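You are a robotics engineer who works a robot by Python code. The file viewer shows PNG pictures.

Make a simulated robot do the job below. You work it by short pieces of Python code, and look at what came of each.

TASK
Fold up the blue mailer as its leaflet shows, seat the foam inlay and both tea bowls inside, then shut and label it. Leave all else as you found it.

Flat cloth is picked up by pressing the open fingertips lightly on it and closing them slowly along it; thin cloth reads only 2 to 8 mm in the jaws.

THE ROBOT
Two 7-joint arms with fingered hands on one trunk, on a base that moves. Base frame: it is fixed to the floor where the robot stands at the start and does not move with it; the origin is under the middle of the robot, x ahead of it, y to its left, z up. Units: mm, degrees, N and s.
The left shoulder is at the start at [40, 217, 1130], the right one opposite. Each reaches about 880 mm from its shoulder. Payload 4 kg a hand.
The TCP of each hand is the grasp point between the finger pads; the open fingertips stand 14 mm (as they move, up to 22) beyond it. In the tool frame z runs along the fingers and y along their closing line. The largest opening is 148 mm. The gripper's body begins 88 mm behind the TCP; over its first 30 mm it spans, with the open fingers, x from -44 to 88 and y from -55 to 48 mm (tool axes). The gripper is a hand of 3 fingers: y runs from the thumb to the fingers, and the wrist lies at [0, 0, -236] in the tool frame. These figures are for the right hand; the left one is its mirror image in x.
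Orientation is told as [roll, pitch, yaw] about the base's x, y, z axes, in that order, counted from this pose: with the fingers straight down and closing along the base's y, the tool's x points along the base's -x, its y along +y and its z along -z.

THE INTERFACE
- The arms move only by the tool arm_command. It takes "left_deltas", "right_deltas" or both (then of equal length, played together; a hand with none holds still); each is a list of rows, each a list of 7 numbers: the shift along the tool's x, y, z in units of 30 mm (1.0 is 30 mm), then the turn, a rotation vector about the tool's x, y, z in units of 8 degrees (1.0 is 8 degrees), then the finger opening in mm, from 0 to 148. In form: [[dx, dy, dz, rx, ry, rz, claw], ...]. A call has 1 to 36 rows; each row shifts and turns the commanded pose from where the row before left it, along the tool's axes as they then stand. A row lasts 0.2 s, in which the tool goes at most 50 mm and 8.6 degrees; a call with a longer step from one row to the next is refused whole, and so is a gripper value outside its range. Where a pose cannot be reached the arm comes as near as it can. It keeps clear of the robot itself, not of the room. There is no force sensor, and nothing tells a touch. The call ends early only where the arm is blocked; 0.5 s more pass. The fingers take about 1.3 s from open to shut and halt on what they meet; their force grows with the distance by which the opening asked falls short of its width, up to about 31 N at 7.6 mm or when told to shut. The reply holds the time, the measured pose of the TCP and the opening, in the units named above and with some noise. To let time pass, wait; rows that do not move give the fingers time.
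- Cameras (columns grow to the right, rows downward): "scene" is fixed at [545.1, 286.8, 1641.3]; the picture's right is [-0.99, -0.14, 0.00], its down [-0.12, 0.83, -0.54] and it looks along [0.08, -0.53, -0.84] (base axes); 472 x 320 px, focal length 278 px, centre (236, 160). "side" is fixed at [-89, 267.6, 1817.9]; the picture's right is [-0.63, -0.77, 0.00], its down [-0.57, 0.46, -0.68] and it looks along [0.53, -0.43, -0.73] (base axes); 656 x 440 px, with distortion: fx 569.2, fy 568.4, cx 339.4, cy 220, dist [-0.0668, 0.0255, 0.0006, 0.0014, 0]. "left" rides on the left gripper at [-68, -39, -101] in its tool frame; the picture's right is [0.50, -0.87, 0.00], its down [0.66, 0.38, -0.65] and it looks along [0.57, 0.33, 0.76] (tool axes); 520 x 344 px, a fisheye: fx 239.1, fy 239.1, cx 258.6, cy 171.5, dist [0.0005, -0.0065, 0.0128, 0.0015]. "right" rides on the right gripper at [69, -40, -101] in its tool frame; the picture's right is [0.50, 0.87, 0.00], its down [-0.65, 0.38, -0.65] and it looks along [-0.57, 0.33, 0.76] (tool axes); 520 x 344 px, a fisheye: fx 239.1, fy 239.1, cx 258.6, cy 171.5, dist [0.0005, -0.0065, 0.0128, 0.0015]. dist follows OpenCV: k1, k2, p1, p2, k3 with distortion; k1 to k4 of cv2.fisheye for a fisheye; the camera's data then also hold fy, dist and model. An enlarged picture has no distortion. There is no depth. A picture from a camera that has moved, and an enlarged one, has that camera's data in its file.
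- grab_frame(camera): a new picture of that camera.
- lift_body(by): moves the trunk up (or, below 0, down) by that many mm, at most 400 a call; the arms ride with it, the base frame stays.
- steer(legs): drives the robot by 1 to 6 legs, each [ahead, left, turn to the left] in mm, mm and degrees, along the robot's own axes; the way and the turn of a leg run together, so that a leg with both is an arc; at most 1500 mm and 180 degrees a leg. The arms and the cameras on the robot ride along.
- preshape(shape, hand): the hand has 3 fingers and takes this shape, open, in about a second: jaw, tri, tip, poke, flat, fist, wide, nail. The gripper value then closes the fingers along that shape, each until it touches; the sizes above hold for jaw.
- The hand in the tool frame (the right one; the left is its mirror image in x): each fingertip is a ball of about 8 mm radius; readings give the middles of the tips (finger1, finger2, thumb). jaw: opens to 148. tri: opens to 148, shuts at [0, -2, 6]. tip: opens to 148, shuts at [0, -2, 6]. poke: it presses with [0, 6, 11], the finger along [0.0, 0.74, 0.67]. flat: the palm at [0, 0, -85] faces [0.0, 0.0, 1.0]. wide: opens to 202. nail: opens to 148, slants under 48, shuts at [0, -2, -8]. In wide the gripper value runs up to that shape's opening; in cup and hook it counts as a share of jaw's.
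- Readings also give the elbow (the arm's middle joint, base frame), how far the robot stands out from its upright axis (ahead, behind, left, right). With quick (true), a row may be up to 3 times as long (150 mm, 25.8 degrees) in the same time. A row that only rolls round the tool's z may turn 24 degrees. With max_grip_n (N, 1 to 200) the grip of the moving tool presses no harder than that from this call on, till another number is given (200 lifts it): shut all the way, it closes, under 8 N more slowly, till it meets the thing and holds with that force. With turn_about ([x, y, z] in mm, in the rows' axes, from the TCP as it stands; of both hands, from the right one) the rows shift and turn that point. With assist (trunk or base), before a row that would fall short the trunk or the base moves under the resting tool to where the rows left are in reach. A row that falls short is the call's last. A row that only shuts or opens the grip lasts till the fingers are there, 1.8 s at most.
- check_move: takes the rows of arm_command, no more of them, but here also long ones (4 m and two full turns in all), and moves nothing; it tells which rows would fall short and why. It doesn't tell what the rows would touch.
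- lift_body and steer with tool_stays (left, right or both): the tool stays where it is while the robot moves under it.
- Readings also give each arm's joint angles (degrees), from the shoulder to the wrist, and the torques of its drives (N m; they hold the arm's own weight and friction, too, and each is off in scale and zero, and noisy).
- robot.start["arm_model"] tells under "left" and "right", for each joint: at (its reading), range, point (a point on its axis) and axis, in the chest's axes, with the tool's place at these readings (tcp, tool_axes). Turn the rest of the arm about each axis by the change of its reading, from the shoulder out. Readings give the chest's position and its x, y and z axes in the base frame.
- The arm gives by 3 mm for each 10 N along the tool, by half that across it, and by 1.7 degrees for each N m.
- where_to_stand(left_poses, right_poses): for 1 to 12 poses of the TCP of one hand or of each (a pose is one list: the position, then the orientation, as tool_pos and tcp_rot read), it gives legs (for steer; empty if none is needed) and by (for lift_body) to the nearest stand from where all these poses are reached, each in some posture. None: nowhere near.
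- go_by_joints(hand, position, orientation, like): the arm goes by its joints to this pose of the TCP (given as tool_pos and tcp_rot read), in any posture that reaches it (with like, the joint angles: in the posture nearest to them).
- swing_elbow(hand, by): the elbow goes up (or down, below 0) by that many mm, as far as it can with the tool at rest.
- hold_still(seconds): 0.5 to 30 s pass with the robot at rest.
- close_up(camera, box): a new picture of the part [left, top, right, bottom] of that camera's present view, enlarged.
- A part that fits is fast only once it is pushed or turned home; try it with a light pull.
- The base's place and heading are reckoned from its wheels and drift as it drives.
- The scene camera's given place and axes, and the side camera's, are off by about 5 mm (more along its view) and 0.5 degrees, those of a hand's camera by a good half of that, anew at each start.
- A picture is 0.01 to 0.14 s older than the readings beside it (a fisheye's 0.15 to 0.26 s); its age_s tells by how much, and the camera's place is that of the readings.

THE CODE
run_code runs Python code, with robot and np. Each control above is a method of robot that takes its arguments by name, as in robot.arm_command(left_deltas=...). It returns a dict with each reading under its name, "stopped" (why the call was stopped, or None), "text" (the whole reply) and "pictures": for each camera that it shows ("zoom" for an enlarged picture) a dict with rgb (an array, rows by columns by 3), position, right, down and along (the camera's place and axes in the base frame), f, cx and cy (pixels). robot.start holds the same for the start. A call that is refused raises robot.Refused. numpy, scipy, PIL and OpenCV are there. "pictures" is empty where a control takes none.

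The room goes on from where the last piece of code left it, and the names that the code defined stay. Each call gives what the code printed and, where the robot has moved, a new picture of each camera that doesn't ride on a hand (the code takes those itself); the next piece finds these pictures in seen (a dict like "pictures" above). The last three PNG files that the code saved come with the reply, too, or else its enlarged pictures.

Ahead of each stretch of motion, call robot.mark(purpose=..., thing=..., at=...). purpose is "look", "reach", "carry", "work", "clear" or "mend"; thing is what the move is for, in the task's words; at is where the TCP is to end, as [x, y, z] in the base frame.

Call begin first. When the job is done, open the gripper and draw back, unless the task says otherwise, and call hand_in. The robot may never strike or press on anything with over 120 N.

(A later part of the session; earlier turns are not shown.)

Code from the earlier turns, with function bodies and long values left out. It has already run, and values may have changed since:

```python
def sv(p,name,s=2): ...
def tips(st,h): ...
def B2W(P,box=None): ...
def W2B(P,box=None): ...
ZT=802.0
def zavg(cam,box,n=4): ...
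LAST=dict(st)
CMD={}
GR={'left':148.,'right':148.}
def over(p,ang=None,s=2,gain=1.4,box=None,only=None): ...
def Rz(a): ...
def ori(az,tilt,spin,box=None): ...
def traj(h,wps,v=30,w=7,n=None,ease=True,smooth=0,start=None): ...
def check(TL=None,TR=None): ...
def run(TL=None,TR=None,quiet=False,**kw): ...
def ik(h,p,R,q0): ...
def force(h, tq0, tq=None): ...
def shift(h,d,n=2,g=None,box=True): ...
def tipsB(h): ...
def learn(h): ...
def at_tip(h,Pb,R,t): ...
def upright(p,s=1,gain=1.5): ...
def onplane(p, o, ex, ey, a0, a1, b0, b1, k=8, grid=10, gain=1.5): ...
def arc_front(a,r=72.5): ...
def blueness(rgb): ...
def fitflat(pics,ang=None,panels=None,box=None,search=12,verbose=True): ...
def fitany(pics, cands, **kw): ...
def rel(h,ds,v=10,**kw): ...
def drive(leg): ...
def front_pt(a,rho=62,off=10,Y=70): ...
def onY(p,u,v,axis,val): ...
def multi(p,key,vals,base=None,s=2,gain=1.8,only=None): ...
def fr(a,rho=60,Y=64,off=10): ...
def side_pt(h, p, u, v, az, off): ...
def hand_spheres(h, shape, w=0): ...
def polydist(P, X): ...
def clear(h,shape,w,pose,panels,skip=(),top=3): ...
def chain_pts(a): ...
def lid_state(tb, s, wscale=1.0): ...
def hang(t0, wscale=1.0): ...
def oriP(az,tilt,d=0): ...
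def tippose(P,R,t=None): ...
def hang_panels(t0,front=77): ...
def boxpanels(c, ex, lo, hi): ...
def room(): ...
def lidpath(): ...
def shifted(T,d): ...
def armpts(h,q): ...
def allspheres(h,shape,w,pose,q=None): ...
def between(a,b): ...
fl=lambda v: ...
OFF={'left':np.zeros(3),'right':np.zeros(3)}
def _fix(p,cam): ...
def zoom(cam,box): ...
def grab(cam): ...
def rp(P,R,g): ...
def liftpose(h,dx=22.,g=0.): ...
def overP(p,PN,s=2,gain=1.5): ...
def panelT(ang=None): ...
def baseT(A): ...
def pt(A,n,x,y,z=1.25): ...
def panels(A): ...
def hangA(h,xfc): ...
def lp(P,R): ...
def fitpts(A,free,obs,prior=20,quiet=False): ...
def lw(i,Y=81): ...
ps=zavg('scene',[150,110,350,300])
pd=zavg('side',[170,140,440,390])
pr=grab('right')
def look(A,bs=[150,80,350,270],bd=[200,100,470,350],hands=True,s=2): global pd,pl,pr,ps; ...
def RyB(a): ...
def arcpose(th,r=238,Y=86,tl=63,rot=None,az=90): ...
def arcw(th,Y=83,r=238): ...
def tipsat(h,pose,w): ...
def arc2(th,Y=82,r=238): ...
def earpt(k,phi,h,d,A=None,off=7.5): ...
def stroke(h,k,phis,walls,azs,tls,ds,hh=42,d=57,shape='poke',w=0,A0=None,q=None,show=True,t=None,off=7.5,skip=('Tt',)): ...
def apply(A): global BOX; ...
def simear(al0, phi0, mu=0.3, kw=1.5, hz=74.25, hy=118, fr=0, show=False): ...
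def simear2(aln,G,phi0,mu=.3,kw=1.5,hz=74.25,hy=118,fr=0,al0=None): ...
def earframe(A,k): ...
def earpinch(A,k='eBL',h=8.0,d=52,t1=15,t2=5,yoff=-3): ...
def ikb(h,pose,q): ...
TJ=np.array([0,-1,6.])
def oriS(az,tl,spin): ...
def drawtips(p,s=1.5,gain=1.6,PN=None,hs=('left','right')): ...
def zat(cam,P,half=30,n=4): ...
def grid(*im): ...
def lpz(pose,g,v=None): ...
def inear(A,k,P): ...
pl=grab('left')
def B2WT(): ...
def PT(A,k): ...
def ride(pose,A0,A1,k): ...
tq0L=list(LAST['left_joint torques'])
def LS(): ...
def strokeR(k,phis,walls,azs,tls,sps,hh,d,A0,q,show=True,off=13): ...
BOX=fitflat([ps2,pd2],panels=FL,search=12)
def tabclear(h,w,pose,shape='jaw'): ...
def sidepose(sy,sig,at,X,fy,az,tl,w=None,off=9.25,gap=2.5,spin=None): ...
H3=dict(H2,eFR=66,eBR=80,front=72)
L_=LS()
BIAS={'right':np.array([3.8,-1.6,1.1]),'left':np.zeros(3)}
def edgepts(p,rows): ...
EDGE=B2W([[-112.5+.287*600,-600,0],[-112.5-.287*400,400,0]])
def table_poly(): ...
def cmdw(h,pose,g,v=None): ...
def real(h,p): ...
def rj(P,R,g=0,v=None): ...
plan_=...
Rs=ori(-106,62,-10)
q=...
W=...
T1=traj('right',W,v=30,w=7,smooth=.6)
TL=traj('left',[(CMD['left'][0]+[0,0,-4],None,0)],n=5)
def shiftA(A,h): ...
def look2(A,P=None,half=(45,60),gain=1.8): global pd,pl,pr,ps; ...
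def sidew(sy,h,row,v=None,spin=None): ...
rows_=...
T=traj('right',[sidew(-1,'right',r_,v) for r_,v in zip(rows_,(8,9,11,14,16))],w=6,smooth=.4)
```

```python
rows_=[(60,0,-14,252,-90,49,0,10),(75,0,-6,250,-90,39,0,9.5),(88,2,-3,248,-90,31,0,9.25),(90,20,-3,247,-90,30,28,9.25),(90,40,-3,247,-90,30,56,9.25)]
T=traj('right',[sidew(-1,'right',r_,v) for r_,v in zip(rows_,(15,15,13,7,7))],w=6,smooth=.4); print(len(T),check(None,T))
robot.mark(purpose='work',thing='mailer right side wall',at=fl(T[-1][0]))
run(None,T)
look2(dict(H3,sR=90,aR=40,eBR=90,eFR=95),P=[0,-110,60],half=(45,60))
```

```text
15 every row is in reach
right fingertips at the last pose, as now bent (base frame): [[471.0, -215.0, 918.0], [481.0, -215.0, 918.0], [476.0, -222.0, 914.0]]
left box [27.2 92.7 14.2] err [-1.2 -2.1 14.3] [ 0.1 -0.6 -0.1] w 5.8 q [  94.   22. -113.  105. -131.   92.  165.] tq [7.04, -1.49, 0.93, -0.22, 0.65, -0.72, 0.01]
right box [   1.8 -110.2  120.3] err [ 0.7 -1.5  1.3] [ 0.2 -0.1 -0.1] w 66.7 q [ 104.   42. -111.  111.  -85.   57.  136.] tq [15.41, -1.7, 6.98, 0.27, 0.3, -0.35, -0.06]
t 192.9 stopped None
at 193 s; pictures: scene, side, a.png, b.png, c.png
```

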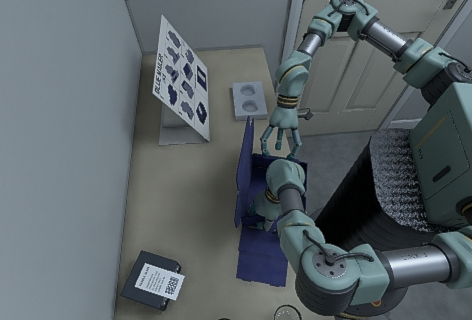

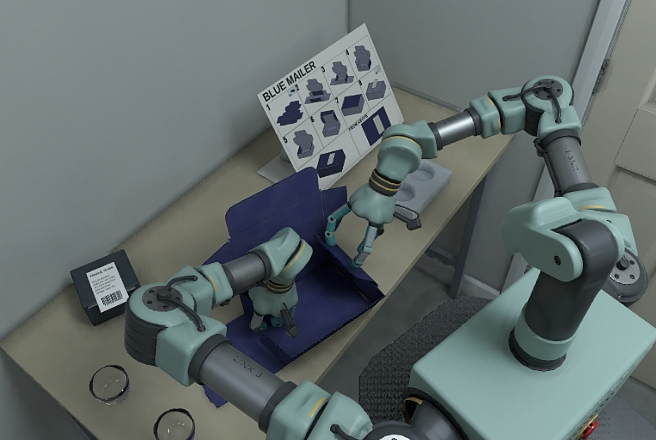

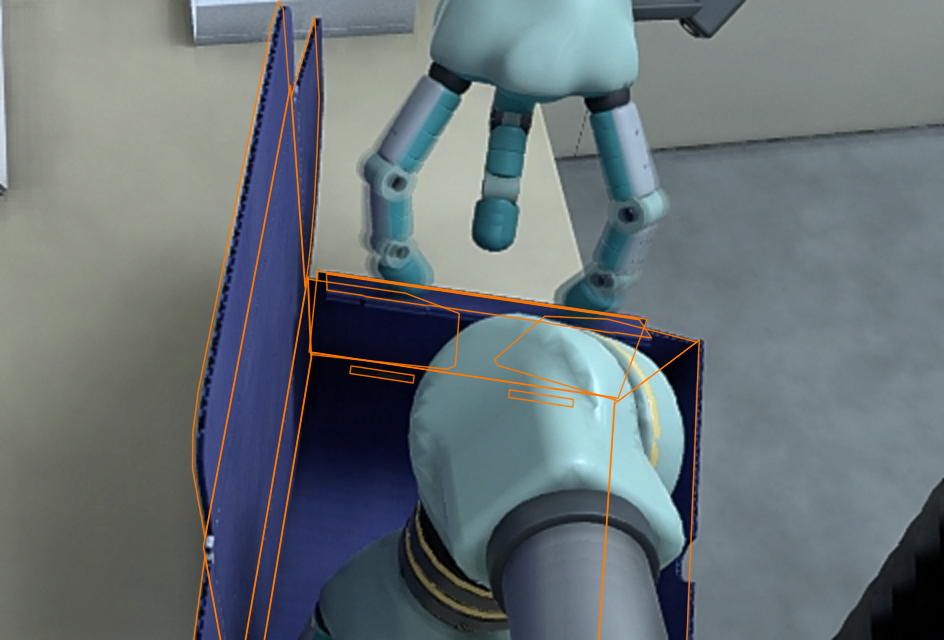

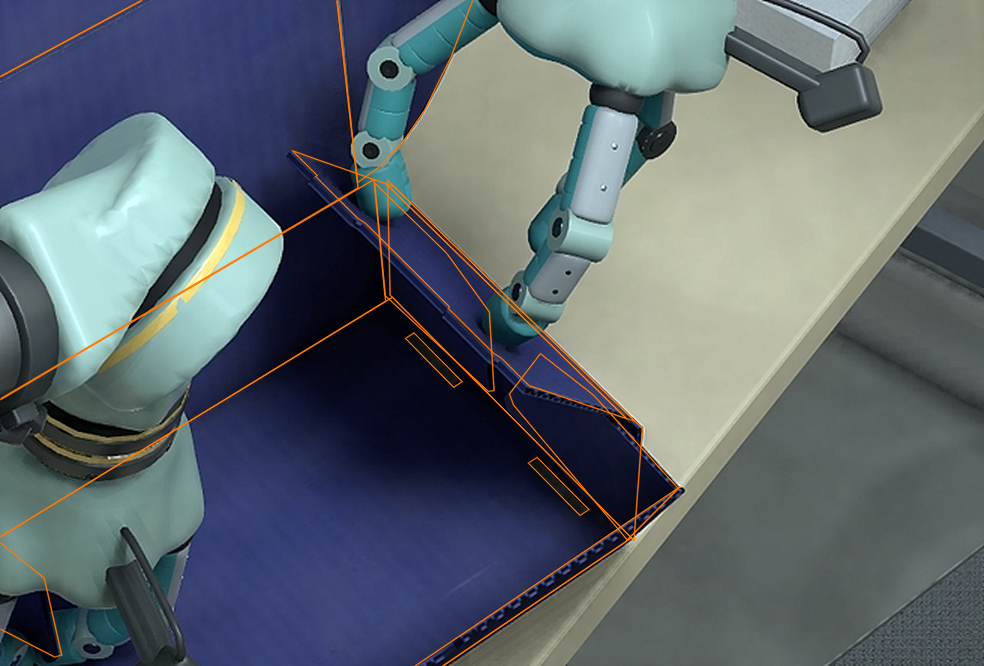

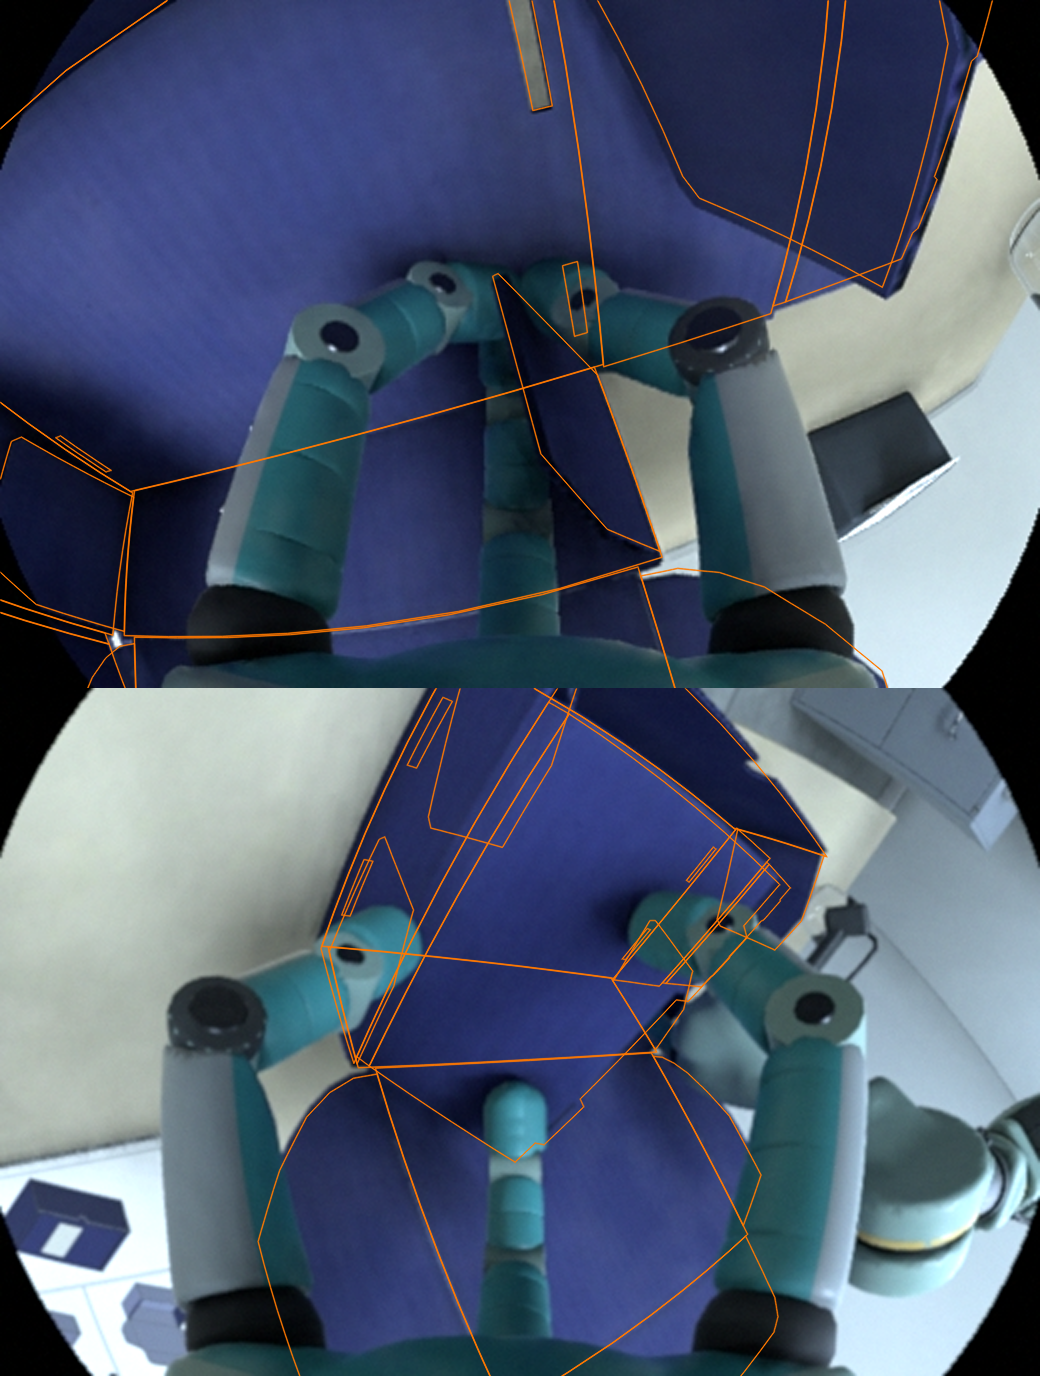

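```python
def quant(T,g0):
    out=[];g=g0; gl=T[-1][2]
    for i,(p,R,x) in enumerate(T):
        if abs(x-g)>=3.3 and (abs(gl-x)>=3.3 or abs(gl-x)<1e-6): g=x
        elif abs(x-g)>=3.3 and abs(gl-g)>=3.3: g=gl
        out.append((p,R,g))
    return out
rows_=[(90,52,-3,247,-90,30,70,9.25),(90,64,-3,247,-90,29,79,9.25),(90,78,-3,247,-90,28,81,9.25)]
T=quant(traj('right',[sidew(-1,'right',r_,v) for r_,v in zip(rows_,(5,4,3))],w=6,smooth=.4),GR['right']); print(len(T),[round(t[2]) for t in T])
robot.mark(purpose='work',thing='mailer right inner wall',at=fl(T[-1][0]))
run(None,T)
look2(dict(H3,sR=90,aR=78,eBR=90,eFR=105,front=75),P=[0,-110,50],half=(45,60),gain=2.2)
```

```text
12 [56, 63, 68, 72, 72, 81, 81, 81, 81, 81, 81, 81]
left box [27.2 92.8 14.3] err [-1.2 -2.  14.4] [ 0.1 -0.6 -0.1] w 5.8 q [  94.   22. -113.  105. -131.   92.  165.] tq [7.06, -1.42, 0.82, -0.25, 0.77, -0.54, -0.01]
right box [  1.2 -88.8  93.5] err [0.1 1.6 5. ] [ 0.6 -0.2  0.2] w 82.1 q [ 101.   38. -112.  110.  -89.   54.  140.] tq [13.38, -1.03, 4.86, -0.2, -0.18, 0.36, -0.06]
t 196.5 stopped None
at 196 s; pictures: scene, side, a.png, b.png, c.png
```

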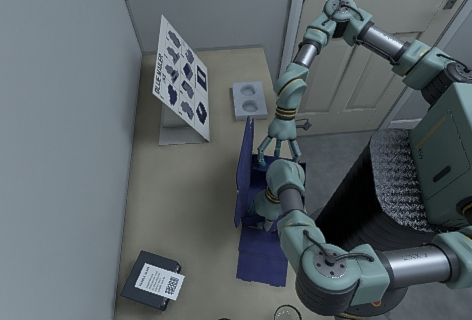

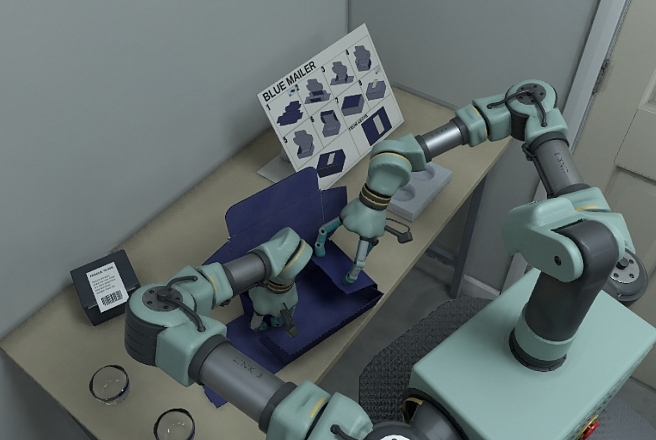

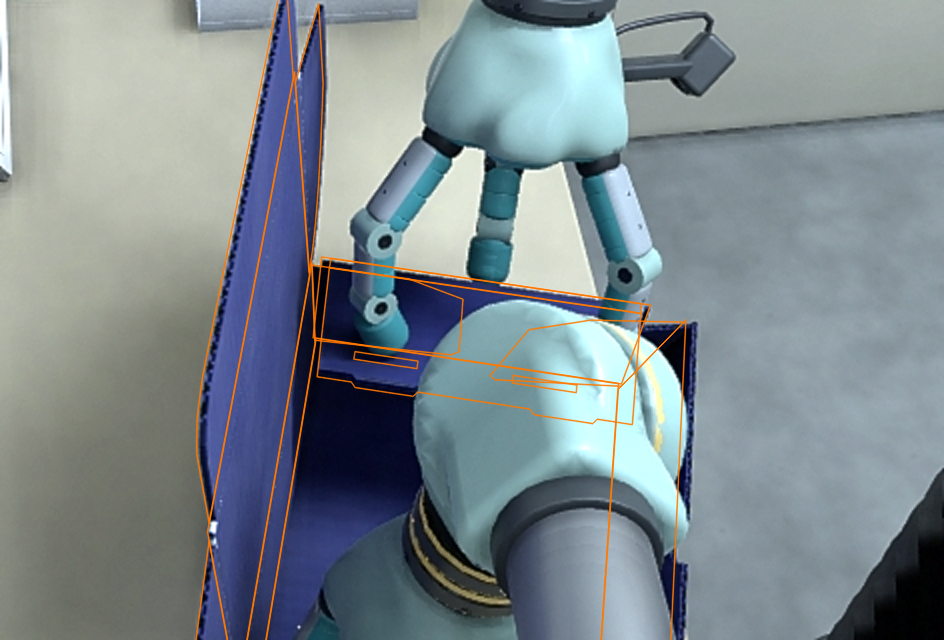

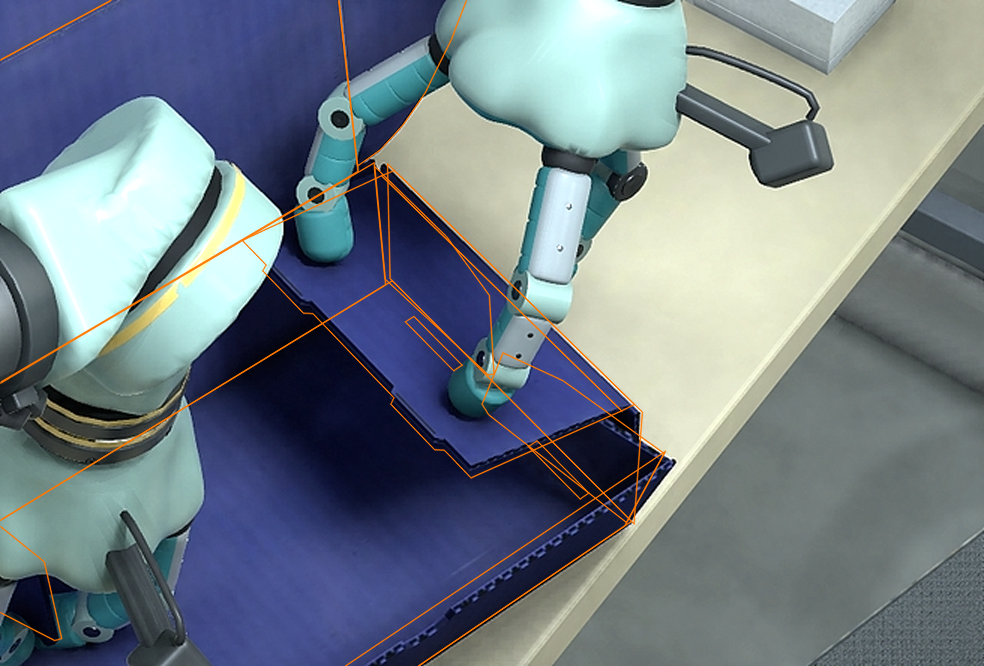

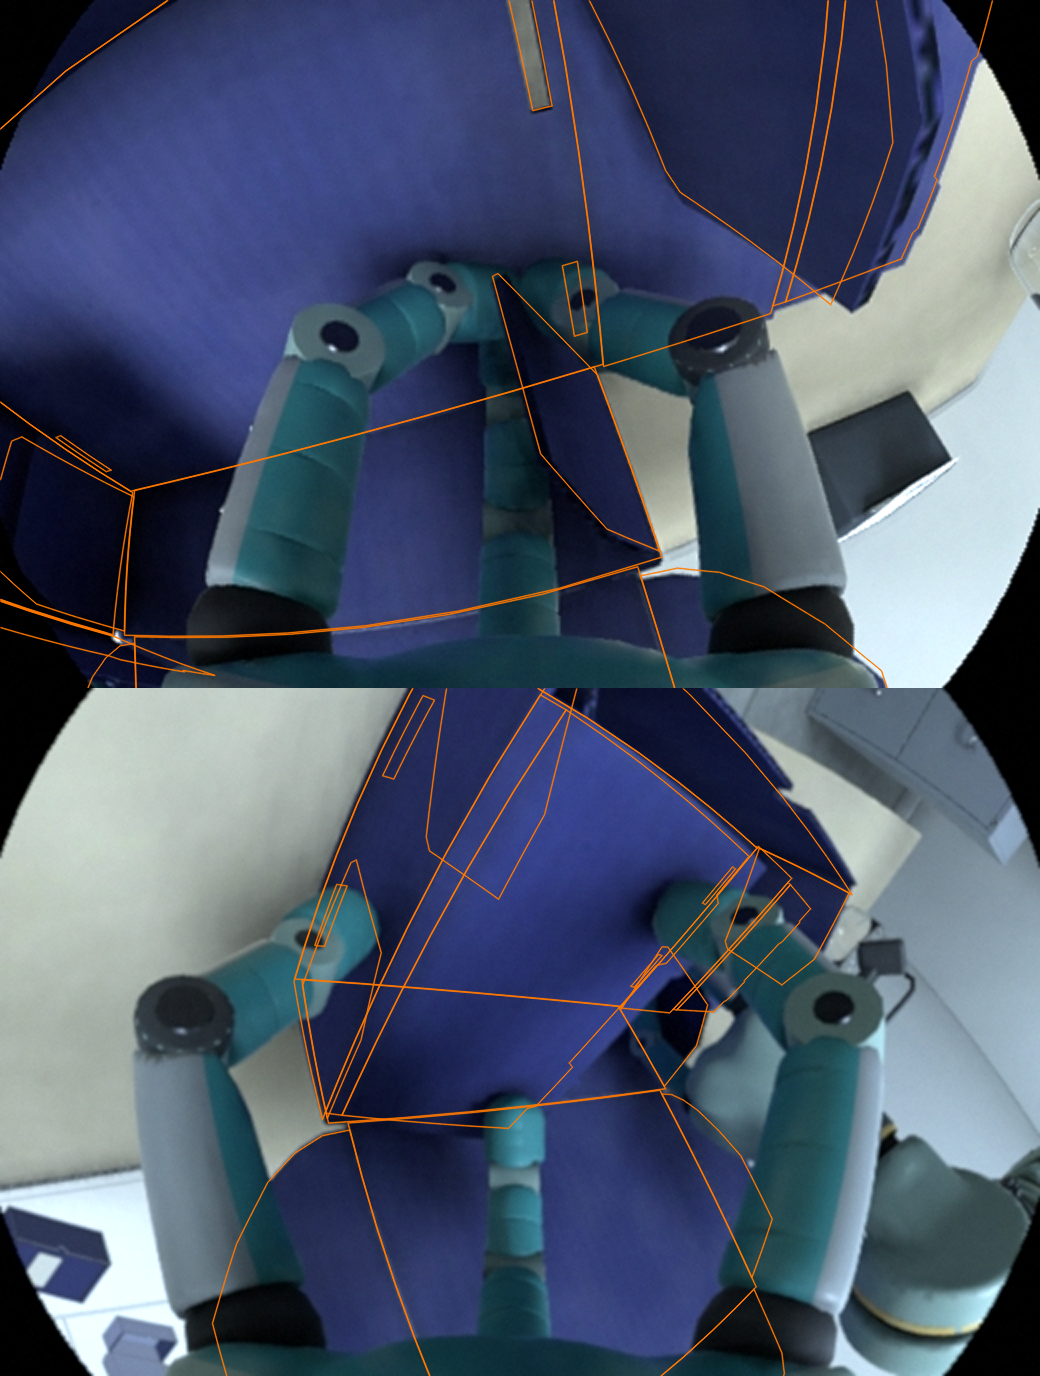

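```python
p=zat('side',B2W([-60,-105,60]),22); sv(over(p,False,1.6,3.0),'a.png',1)
p2=zavg('right',[200,0,420,146]); sv(over(p2,False,2,2.5),'b.png',1)
A=dict(H3,sR=90,aR=36,bR=40,eBR=92,eFR=105,front=71)
sv(overP(p,panels(A),1.6,3.0),'c.png',1)
print(LAST['right_fingertips'])
```

```text
[[42.9, 25.3, 6.7], [-41.9, 25.2, 5.6], [-0.2, -47.7, 5.7]]
at 196 s; pictures: a.png, b.png, c.png
```

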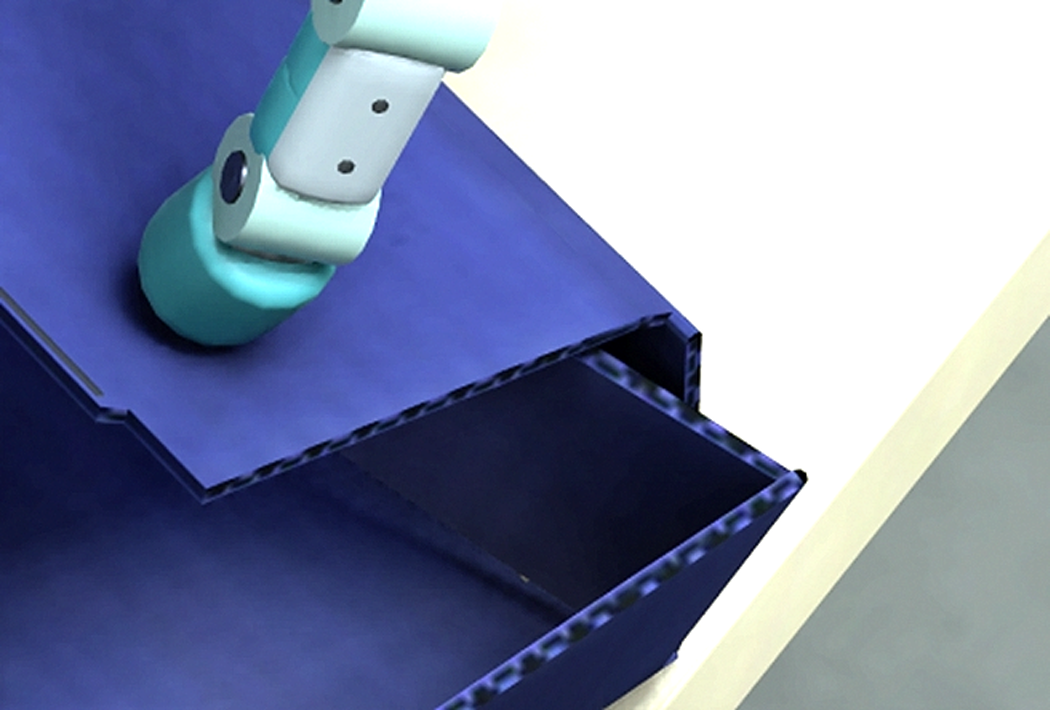

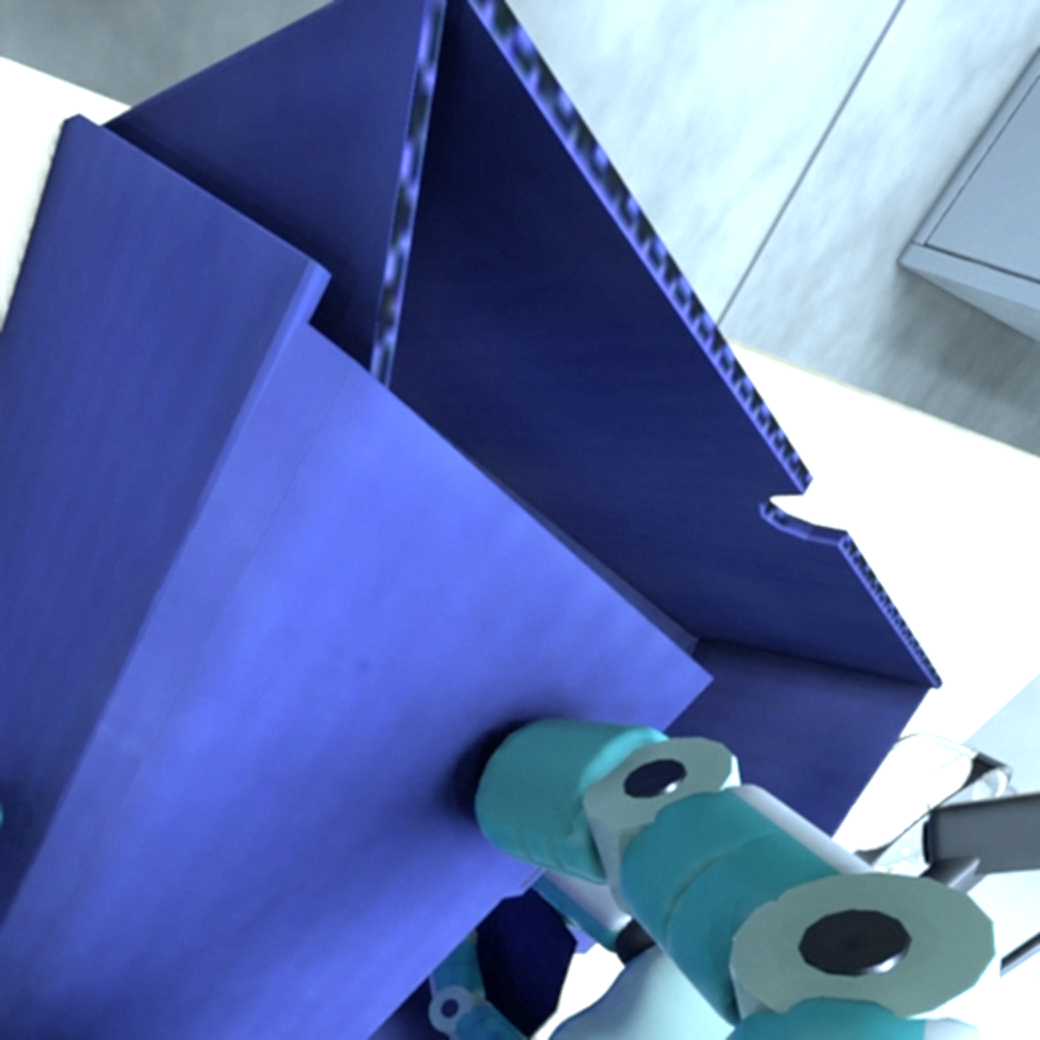

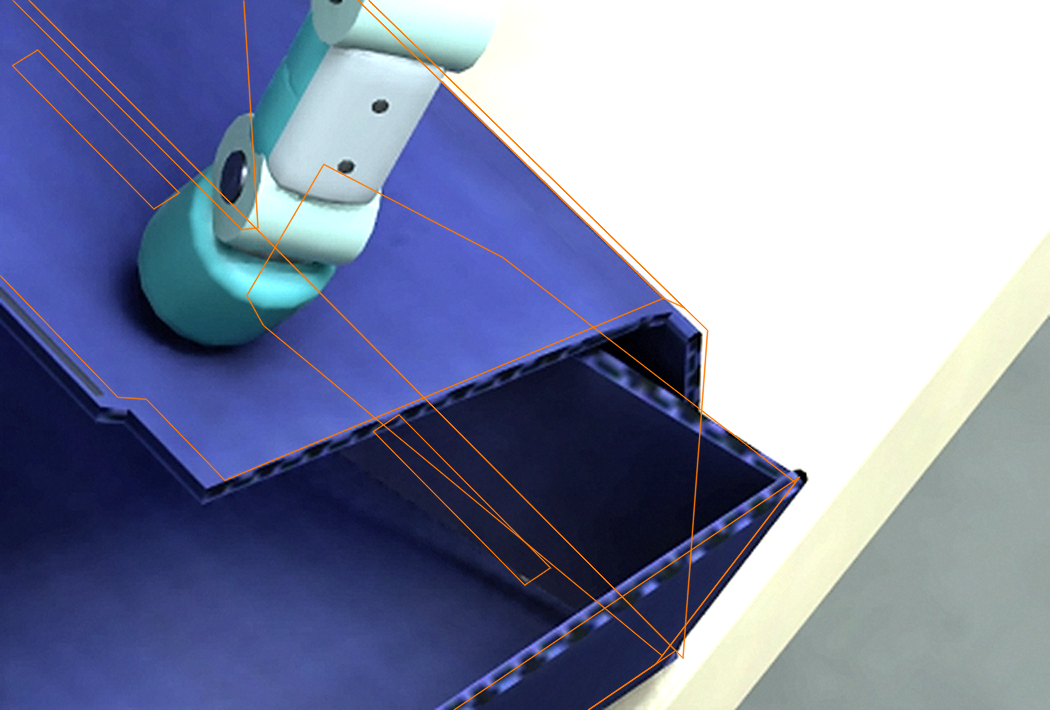

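```python
def poseA(Ap,r,t,w):
    R=RyB(-r)@ori(-90,t,0); rho=8+w/2
    return (B2W(Ap)-R@[-.866*rho,rho/2,5.5],R)
def Fyz(at,fy=247,b0=12,s=91,sy=-1):
    m='L' if sy>0 else 'R'; a=min(at-b0,90); A={'s'+m:s,'a'+m:a,'b'+m:at-a}; return pt(A,'b'+m,0,sy*fy,1.25-9.25)[1:],A
steps=[(68,34,0,24,100,71,105),(62,24,4,17,135,69,98),(62,16,13,12,148,68,95),(62,17,19,10,148,68,95),(64,30,18,10,148,77,92),(68,43,16,10,148,85,90),(84,47,11,10,148,85,90),(100,50,6,10,148,85,90),(100,50,-6,12,144,85,90),(100,46,-7,18,112,85,90),(101,39,0,22,84,85,90)]
q=np.array(LAST['right_joint angles']); L_=LS(); WP=[]
for at,X,r_,t_,w,fw,ef in steps:
    yz,As=Fyz(at); pose=poseA([X,*yz],r_,t_,w); q,e,el=ik('right',pose[0],pose[1],q); WP.append((pose,w))
    A_=dict(H3,eBR=90,eFR=ef,front=fw,**As); tp=tipsat('right',pose,w)
    print(at,tp['Bt'],tp['At'],tp['Tt'],q.round(0),round(e,1),clear('right','jaw',w,pose,panels(A_),[('Bt',('bR',))],3),between(allspheres('right','jaw',w,pose,q),L_)[0])
```

```text
68 [ 34. -68. 104.] [-66. -68. 104.] [ -16. -148.   68.] [ 104.   37. -114.  113.  -91.   57.  144.] 0.0 [(-0.5, 'At', 'bR'), (21.6, 'Tt', 'sR'), (22.2, 'Tt', 'aR')] 99.6
62 [ 24. -72. 109.] [-106.  -72.   99.] [ -39. -180.   71.] [ 110.   35. -119.  122. -102.   58.  157.] 0.0 [(5.7, 'Bd', 'bR'), (21.5, 'At', 'front'), (40.9, 'Bt', 'aR')] 99.7
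62 [ 16. -72. 109.] [-122.  -72.   77.] [ -47. -192.   68.] [ 107.   34. -116.  131. -124.   68.  172.] 0.0 [(5.4, 'Bd', 'bR'), (11.1, 'At', 'front'), (38.4, 'Ad', 'eFR')] 97.3
62 [ 17. -72. 109.] [-117.  -72.   62.] [ -43. -193.   65.] [ 100.   34. -109.  134. -139.   82.  172.] 0.0 [(4.7, 'Ad', 'front'), (5.1, 'Bd', 'bR'), (33.7, 'Ad', 'eFR')] 97.2
64 [ 30. -70. 107.] [-105.  -70.   63.] [ -31. -192.   65.] [ 102.   33. -112.  131. -134.   77.  172.] 0.0 [(3.4, 'Ad', 'front'), (5.2, 'Bd', 'bR'), (33.6, 'Ad', 'eFR')] 97.7
68 [ 43. -68. 104.] [-93. -68.  65.] [ -19. -189.   64.] [ 107.   31. -117.  127. -127.   69.  172.] 0.0 [(1.6, 'Ad', 'front'), (5.3, 'Bd', 'bR'), (32.5, 'Bt', 'lid')] 93.4
84 [ 47. -62.  89.] [-92. -62.  62.] [ -19. -183.   55.] [ 111.   27. -124.  122. -115.   59.  170.] 0.0 [(0.1, 'Ad', 'front'), (5.5, 'Bd', 'bR'), (27.2, 'Bt', 'lid')] 88.4
100 [ 50. -60.  73.] [-91. -60.  59.] [ -18. -181.   45.] [ 113.   24. -130.  117. -102.   52.  164.] 0.0 [(-2.1, 'Ad', 'front'), (5.1, 'Bd', 'bR'), (22.8, 'Bt', 'back')] 86.2
100 [ 50. -60.  74.] [-88. -60.  88.] [ -22. -177.   56.] [ 110.   26. -124.  106.  -83.   61.  141.] 0.0 [(5.2, 'Bd', 'bR'), (6.1, 'At', 'front'), (22.5, 'Bd', 'lid')] 87.5
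100 [ 46. -60.  74.] [-64. -60.  87.] [ -13. -151.   51.] [ 107.   28. -122.  103.  -79.   59.  136.] 0.0 [(5.0, 'Bd', 'bR'), (13.9, 'At', 'front'), (21.9, 'Bm', 'lid')] 93.9
101 [ 39. -60.  73.] [-48. -60.  73.] [  -4. -129.   44.] [ 106.   31. -122.  109.  -88.   49.  146.] 0.0 [(-0.4, 'At', 'bR'), (2.7, 'Tt', 'sR'), (5.8, 'Tt', 'eFR')] 93.4
at 196 s; pictures: none, as the robot has not moved
```

```python
def poseA(Ap,r,t,w,sp=0):
    R=RyB(-r)@ori(-90,t,sp); rho=8+w/2
    return (B2W(Ap)-R@[-.866*rho,rho/2,5.5],R)
OFF['right']=np.array([0.3,-.7,1.])
steps=[(68,34,0,25,100,2,71,105,12),(62,24,4,20,135,6,69,98,14),(62,15,14,16,148,9,68,95,14),(62,15,21,15,148,9,68,95,14),(64,30,20,15,148,9,77,92,7),(68,43,18,15,148,9,85,90,5)]
q=np.array(LAST['right_joint angles']); W=[]
for at,X,r_,t_,w,sp,fw,ef,v in steps:
    yz,As=Fyz(at); pose=poseA([X,*yz],r_,t_,w,sp); q,e,el=ik('right',pose[0],pose[1],q); W.append(cmdw('right',pose,w,v))
    A_=dict(H3,eBR=90,eFR=ef,front=fw,**As); tp=tipsat('right',pose,w)
    print(at,tp['Bt'],tp['At'],tp['Tt'],q.round(0),round(e,1),clear('right','jaw',w,pose,panels(A_),[('Bt',('bR',))],3))
T=quant(traj('right',W,w=5,smooth=.3),GR['right']); print(len(T),[round(t[2]) for t in T],check(None,T))
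```

```text
68 [ 34. -68. 104.] [-66. -71. 102.] [ -13. -149.   66.] [ 104.   38. -114.  113.  -91.   56.  142.] 0.0 [(-0.7, 'At', 'bR'), (22.4, 'Tt', 'sR'), (23.6, 'Tt', 'aR')]
62 [ 24. -72. 109.] [-105.  -84.   95.] [ -26. -184.   64.] [ 108.   38. -119.  121. -101.   56.  148.] 0.1 [(5.8, 'Bd', 'bR'), (16.8, 'At', 'front'), (30.9, 'At', 'eFR')]
62 [ 15. -72. 109.] [-120.  -93.   69.] [ -25. -199.   61.] [ 112.   36. -125.  131. -124.   56.  166.] 0.0 [(5.5, 'Bd', 'bR'), (6.6, 'At', 'front'), (17.1, 'Ad', 'eFR')]
62 [ 15. -72. 109.] [-114.  -93.   53.] [ -20. -200.   58.] [ 107.   36. -122.  135. -140.   65.  172.] 0.0 [(3.2, 'Ad', 'front'), (5.2, 'Bd', 'bR'), (11.8, 'Ad', 'eFR')]
64 [ 30. -70. 107.] [-100.  -92.   54.] [  -6. -199.   57.] [ 110.   35. -125.  132. -135.   59.  172.] 0.0 [(0.4, 'Ad', 'front'), (5.2, 'Bd', 'bR'), (10.0, 'Ad', 'eFR')]
68 [ 43. -68. 104.] [-88. -90.  55.] [   5. -196.   55.] [ 114.   32. -130.  127. -128.   51.  172.] 0.1 [(-2.3, 'Ad', 'front'), (5.3, 'Bd', 'bR'), (10.3, 'Am', 'eFR')]
14 [85, 95, 110, 128, 138, 143, 148, 148, 148, 148, 148, 148, 148, 148] every row is in reach
right fingertips at the last pose, as now bent (base frame): [[419.0, -212.0, 864.0], [498.0, -201.0, 893.0], [474.0, -277.0, 865.0]]
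at 196 s; pictures: scene, side
```

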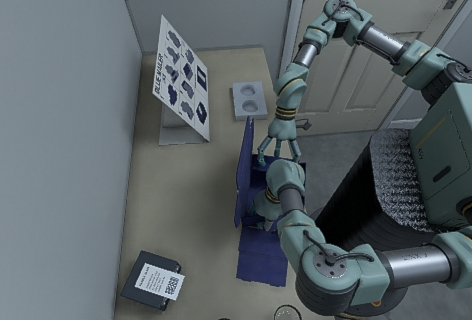

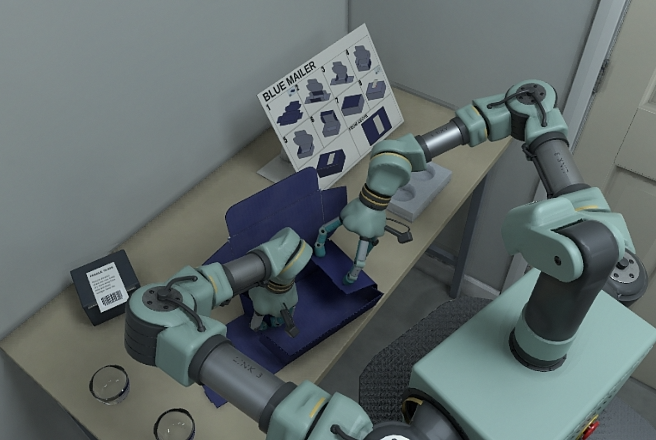

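```python
steps=[(68,36,0,25,100,2,10),(62,28,2,21,135,5,10),(62,14,9,17,148,8,10),(62,14,18,15,148,9,12),(64,29,17,15,148,9,7),(68,42,15,15,148,9,5)]
W=[]
for at,X,r_,t_,w,sp,v in steps:
    yz,As=Fyz(at); pose=poseA([X,*yz],r_,t_,w,sp); W.append(cmdw('right',pose,w,v)); print(tipsat('right',pose,w)['At'])
T=quant(traj('right',W,w=4,smooth=.3),GR['right']); print(len(T),[round(t[2]) for t in T])
robot.mark(purpose='mend',thing='mailer front wall',at=fl(T[-1][0]))
run(None,T); print(tipsB('right')-BIAS['right'])
look2(dict(H3,sR=91,aR=56,bR=12,eBR=90,eFR=90,front=85),P=[-15,-110,50],half=(45,60),gain=2.2)
```

```text
[-64. -71. 102.]
[-102.  -82.  100.]
[-124.  -91.   81.]
[-117.  -93.   60.]
[-103.  -92.   60.]
[-92. -90.  62.]
16 [85, 93, 105, 118, 131, 139, 144, 148, 148, 148, 148, 148, 148, 148, 148, 148]
left box [27.2 92.8 14.2] err [-1.2 -2.  14.3] [ 0.1 -0.6 -0.1] w 5.8 q [  94.   22. -113.  105. -131.   92.  165.] tq [6.96, -1.12, 0.66, 0.03, 0.73, -0.57, 0.02]
right box [ -16.5 -120.7   82.4] err [-2.5 -0.1  2.4] [ 0.2 -0.2  0.2] w 148.3 q [ 104.   37. -115.  126. -125.   65.  157.] tq [15.26, -0.42, 6.09, -0.72, -0.29, -0.29, -0.05]
t 200.3 stopped None
[[ -95.3  -89.9   62.3]
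 [  39.   -67.7  103.6]
 [  -0.7 -195.7   58.2]]
at 200 s; pictures: scene, side, a.png, b.png, c.png
```

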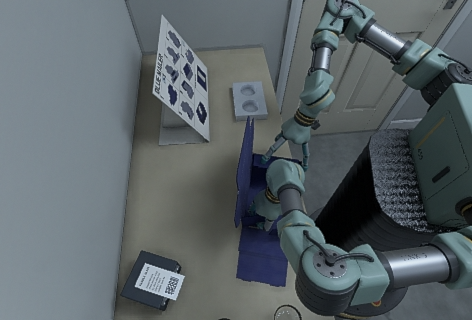

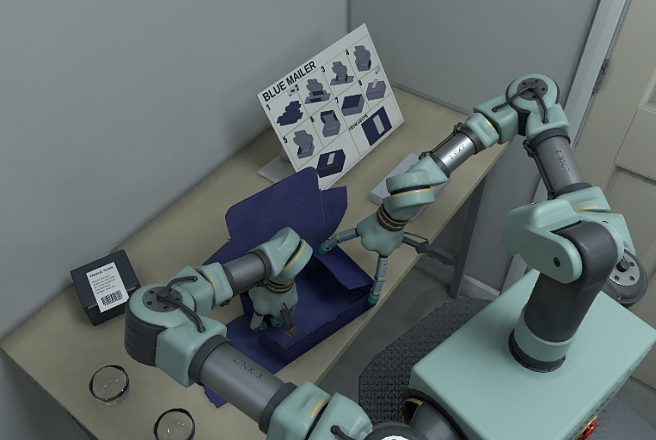

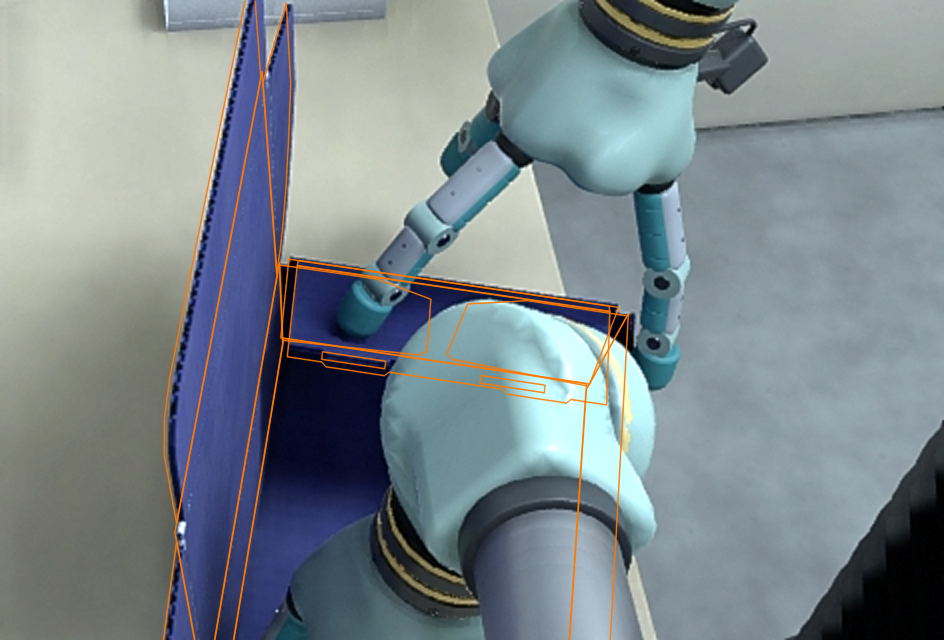

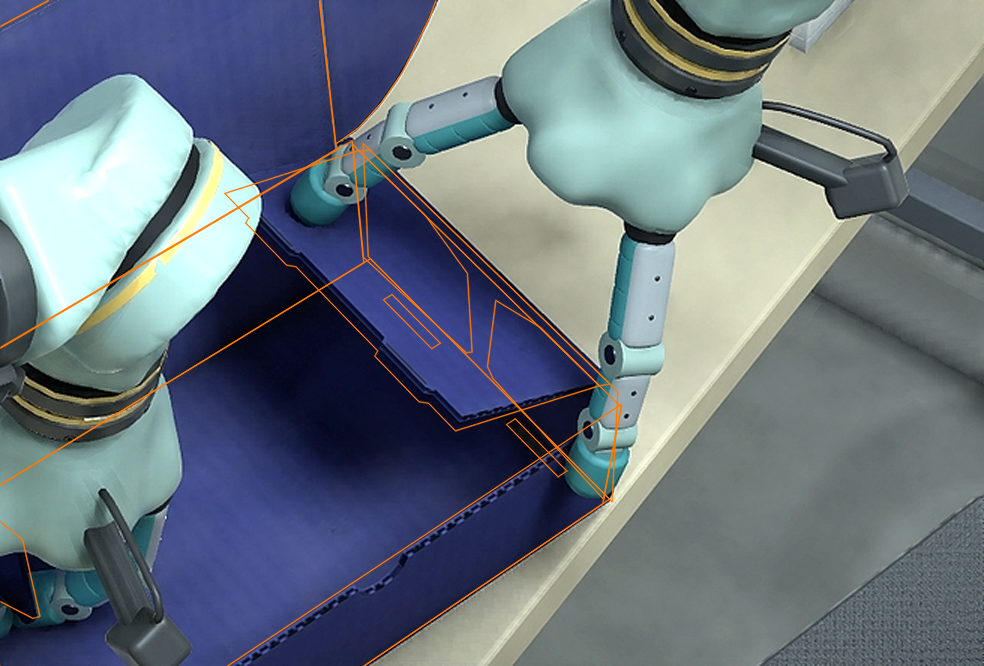

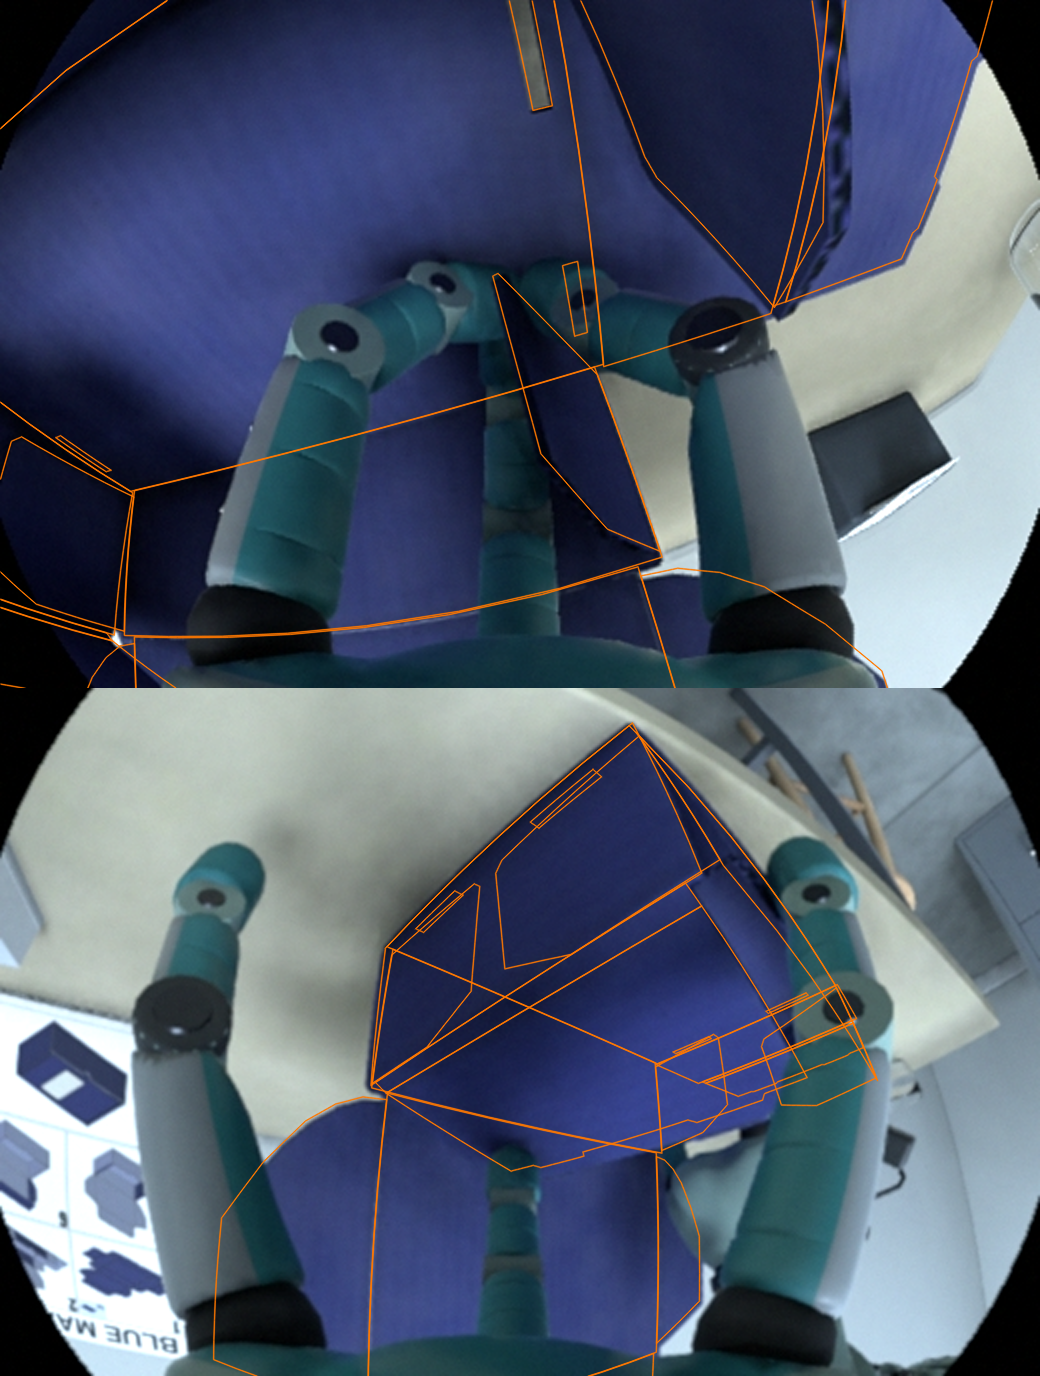

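```python
steps=[(76,46,12,15,148,8,4),(88,49,8,15,148,7,4),(100,51,3.5,15,148,6,3.5)]
W=[]
for at,X,r_,t_,w,sp,v in steps:
    yz,As=Fyz(at,s=90); pose=poseA([X,*yz],r_,t_,w,sp); W.append(cmdw('right',pose,w,v)); print(tipsat('right',pose,w))
T=quant(traj('right',W,w=4,smooth=.3),GR['right']); print(len(T))
robot.mark(purpose='work',thing='mailer right inner wall',at=fl(T[-1][0]))
run(None,T); print(tipsB('right')-BIAS['right'])
look2(dict(H3,sR=90,aR=88,bR=12,eBR=90,eFR=90,front=85),P=[-15,-110,50],half=(45,60),gain=2.2)
```

```text
{'Tt': array([   1., -193.,   53.]), 'At': array([-90., -85.,  63.]), 'Bt': array([ 46., -66.,  98.]), 'cam': array([ -84., -183.,  171.])}
{'Tt': array([  -1., -189.,   45.]), 'At': array([-90., -79.,  62.]), 'Bt': array([ 49., -62.,  86.]), 'cam': array([ -77., -178.,  169.])}
{'Tt': array([  -5., -186.,   37.]), 'At': array([-90., -75.,  62.]), 'Bt': array([ 51., -61.,  75.]), 'cam': array([ -70., -174.,  167.])}
8
left box [27.2 92.8 14.2] err [-1.2 -2.  14.3] [ 0.1 -0.6 -0.1] w 5.8 q [  94.   22. -113.  105. -131.   92.  165.] tq [7.02, -1.05, 0.68, 0.11, 0.73, -0.54, 0.0]
right box [ -10.6 -109.7   66.7] err [0.7 0.3 2.8] [ 0.2 -0.6  0.3] w 148.2 q [ 101.   34. -112.  115. -108.   66.  146.] tq [15.77, 0.07, 6.07, -0.78, -0.02, 0.15, 0.09]
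t 202.3 stopped None
[[ -89.9  -74.    63.1]
 [  51.3  -58.4   76.9]
 [  -3.7 -185.3   38.8]]
at 202 s; pictures: scene, side, a.png, b.png, c.png
```

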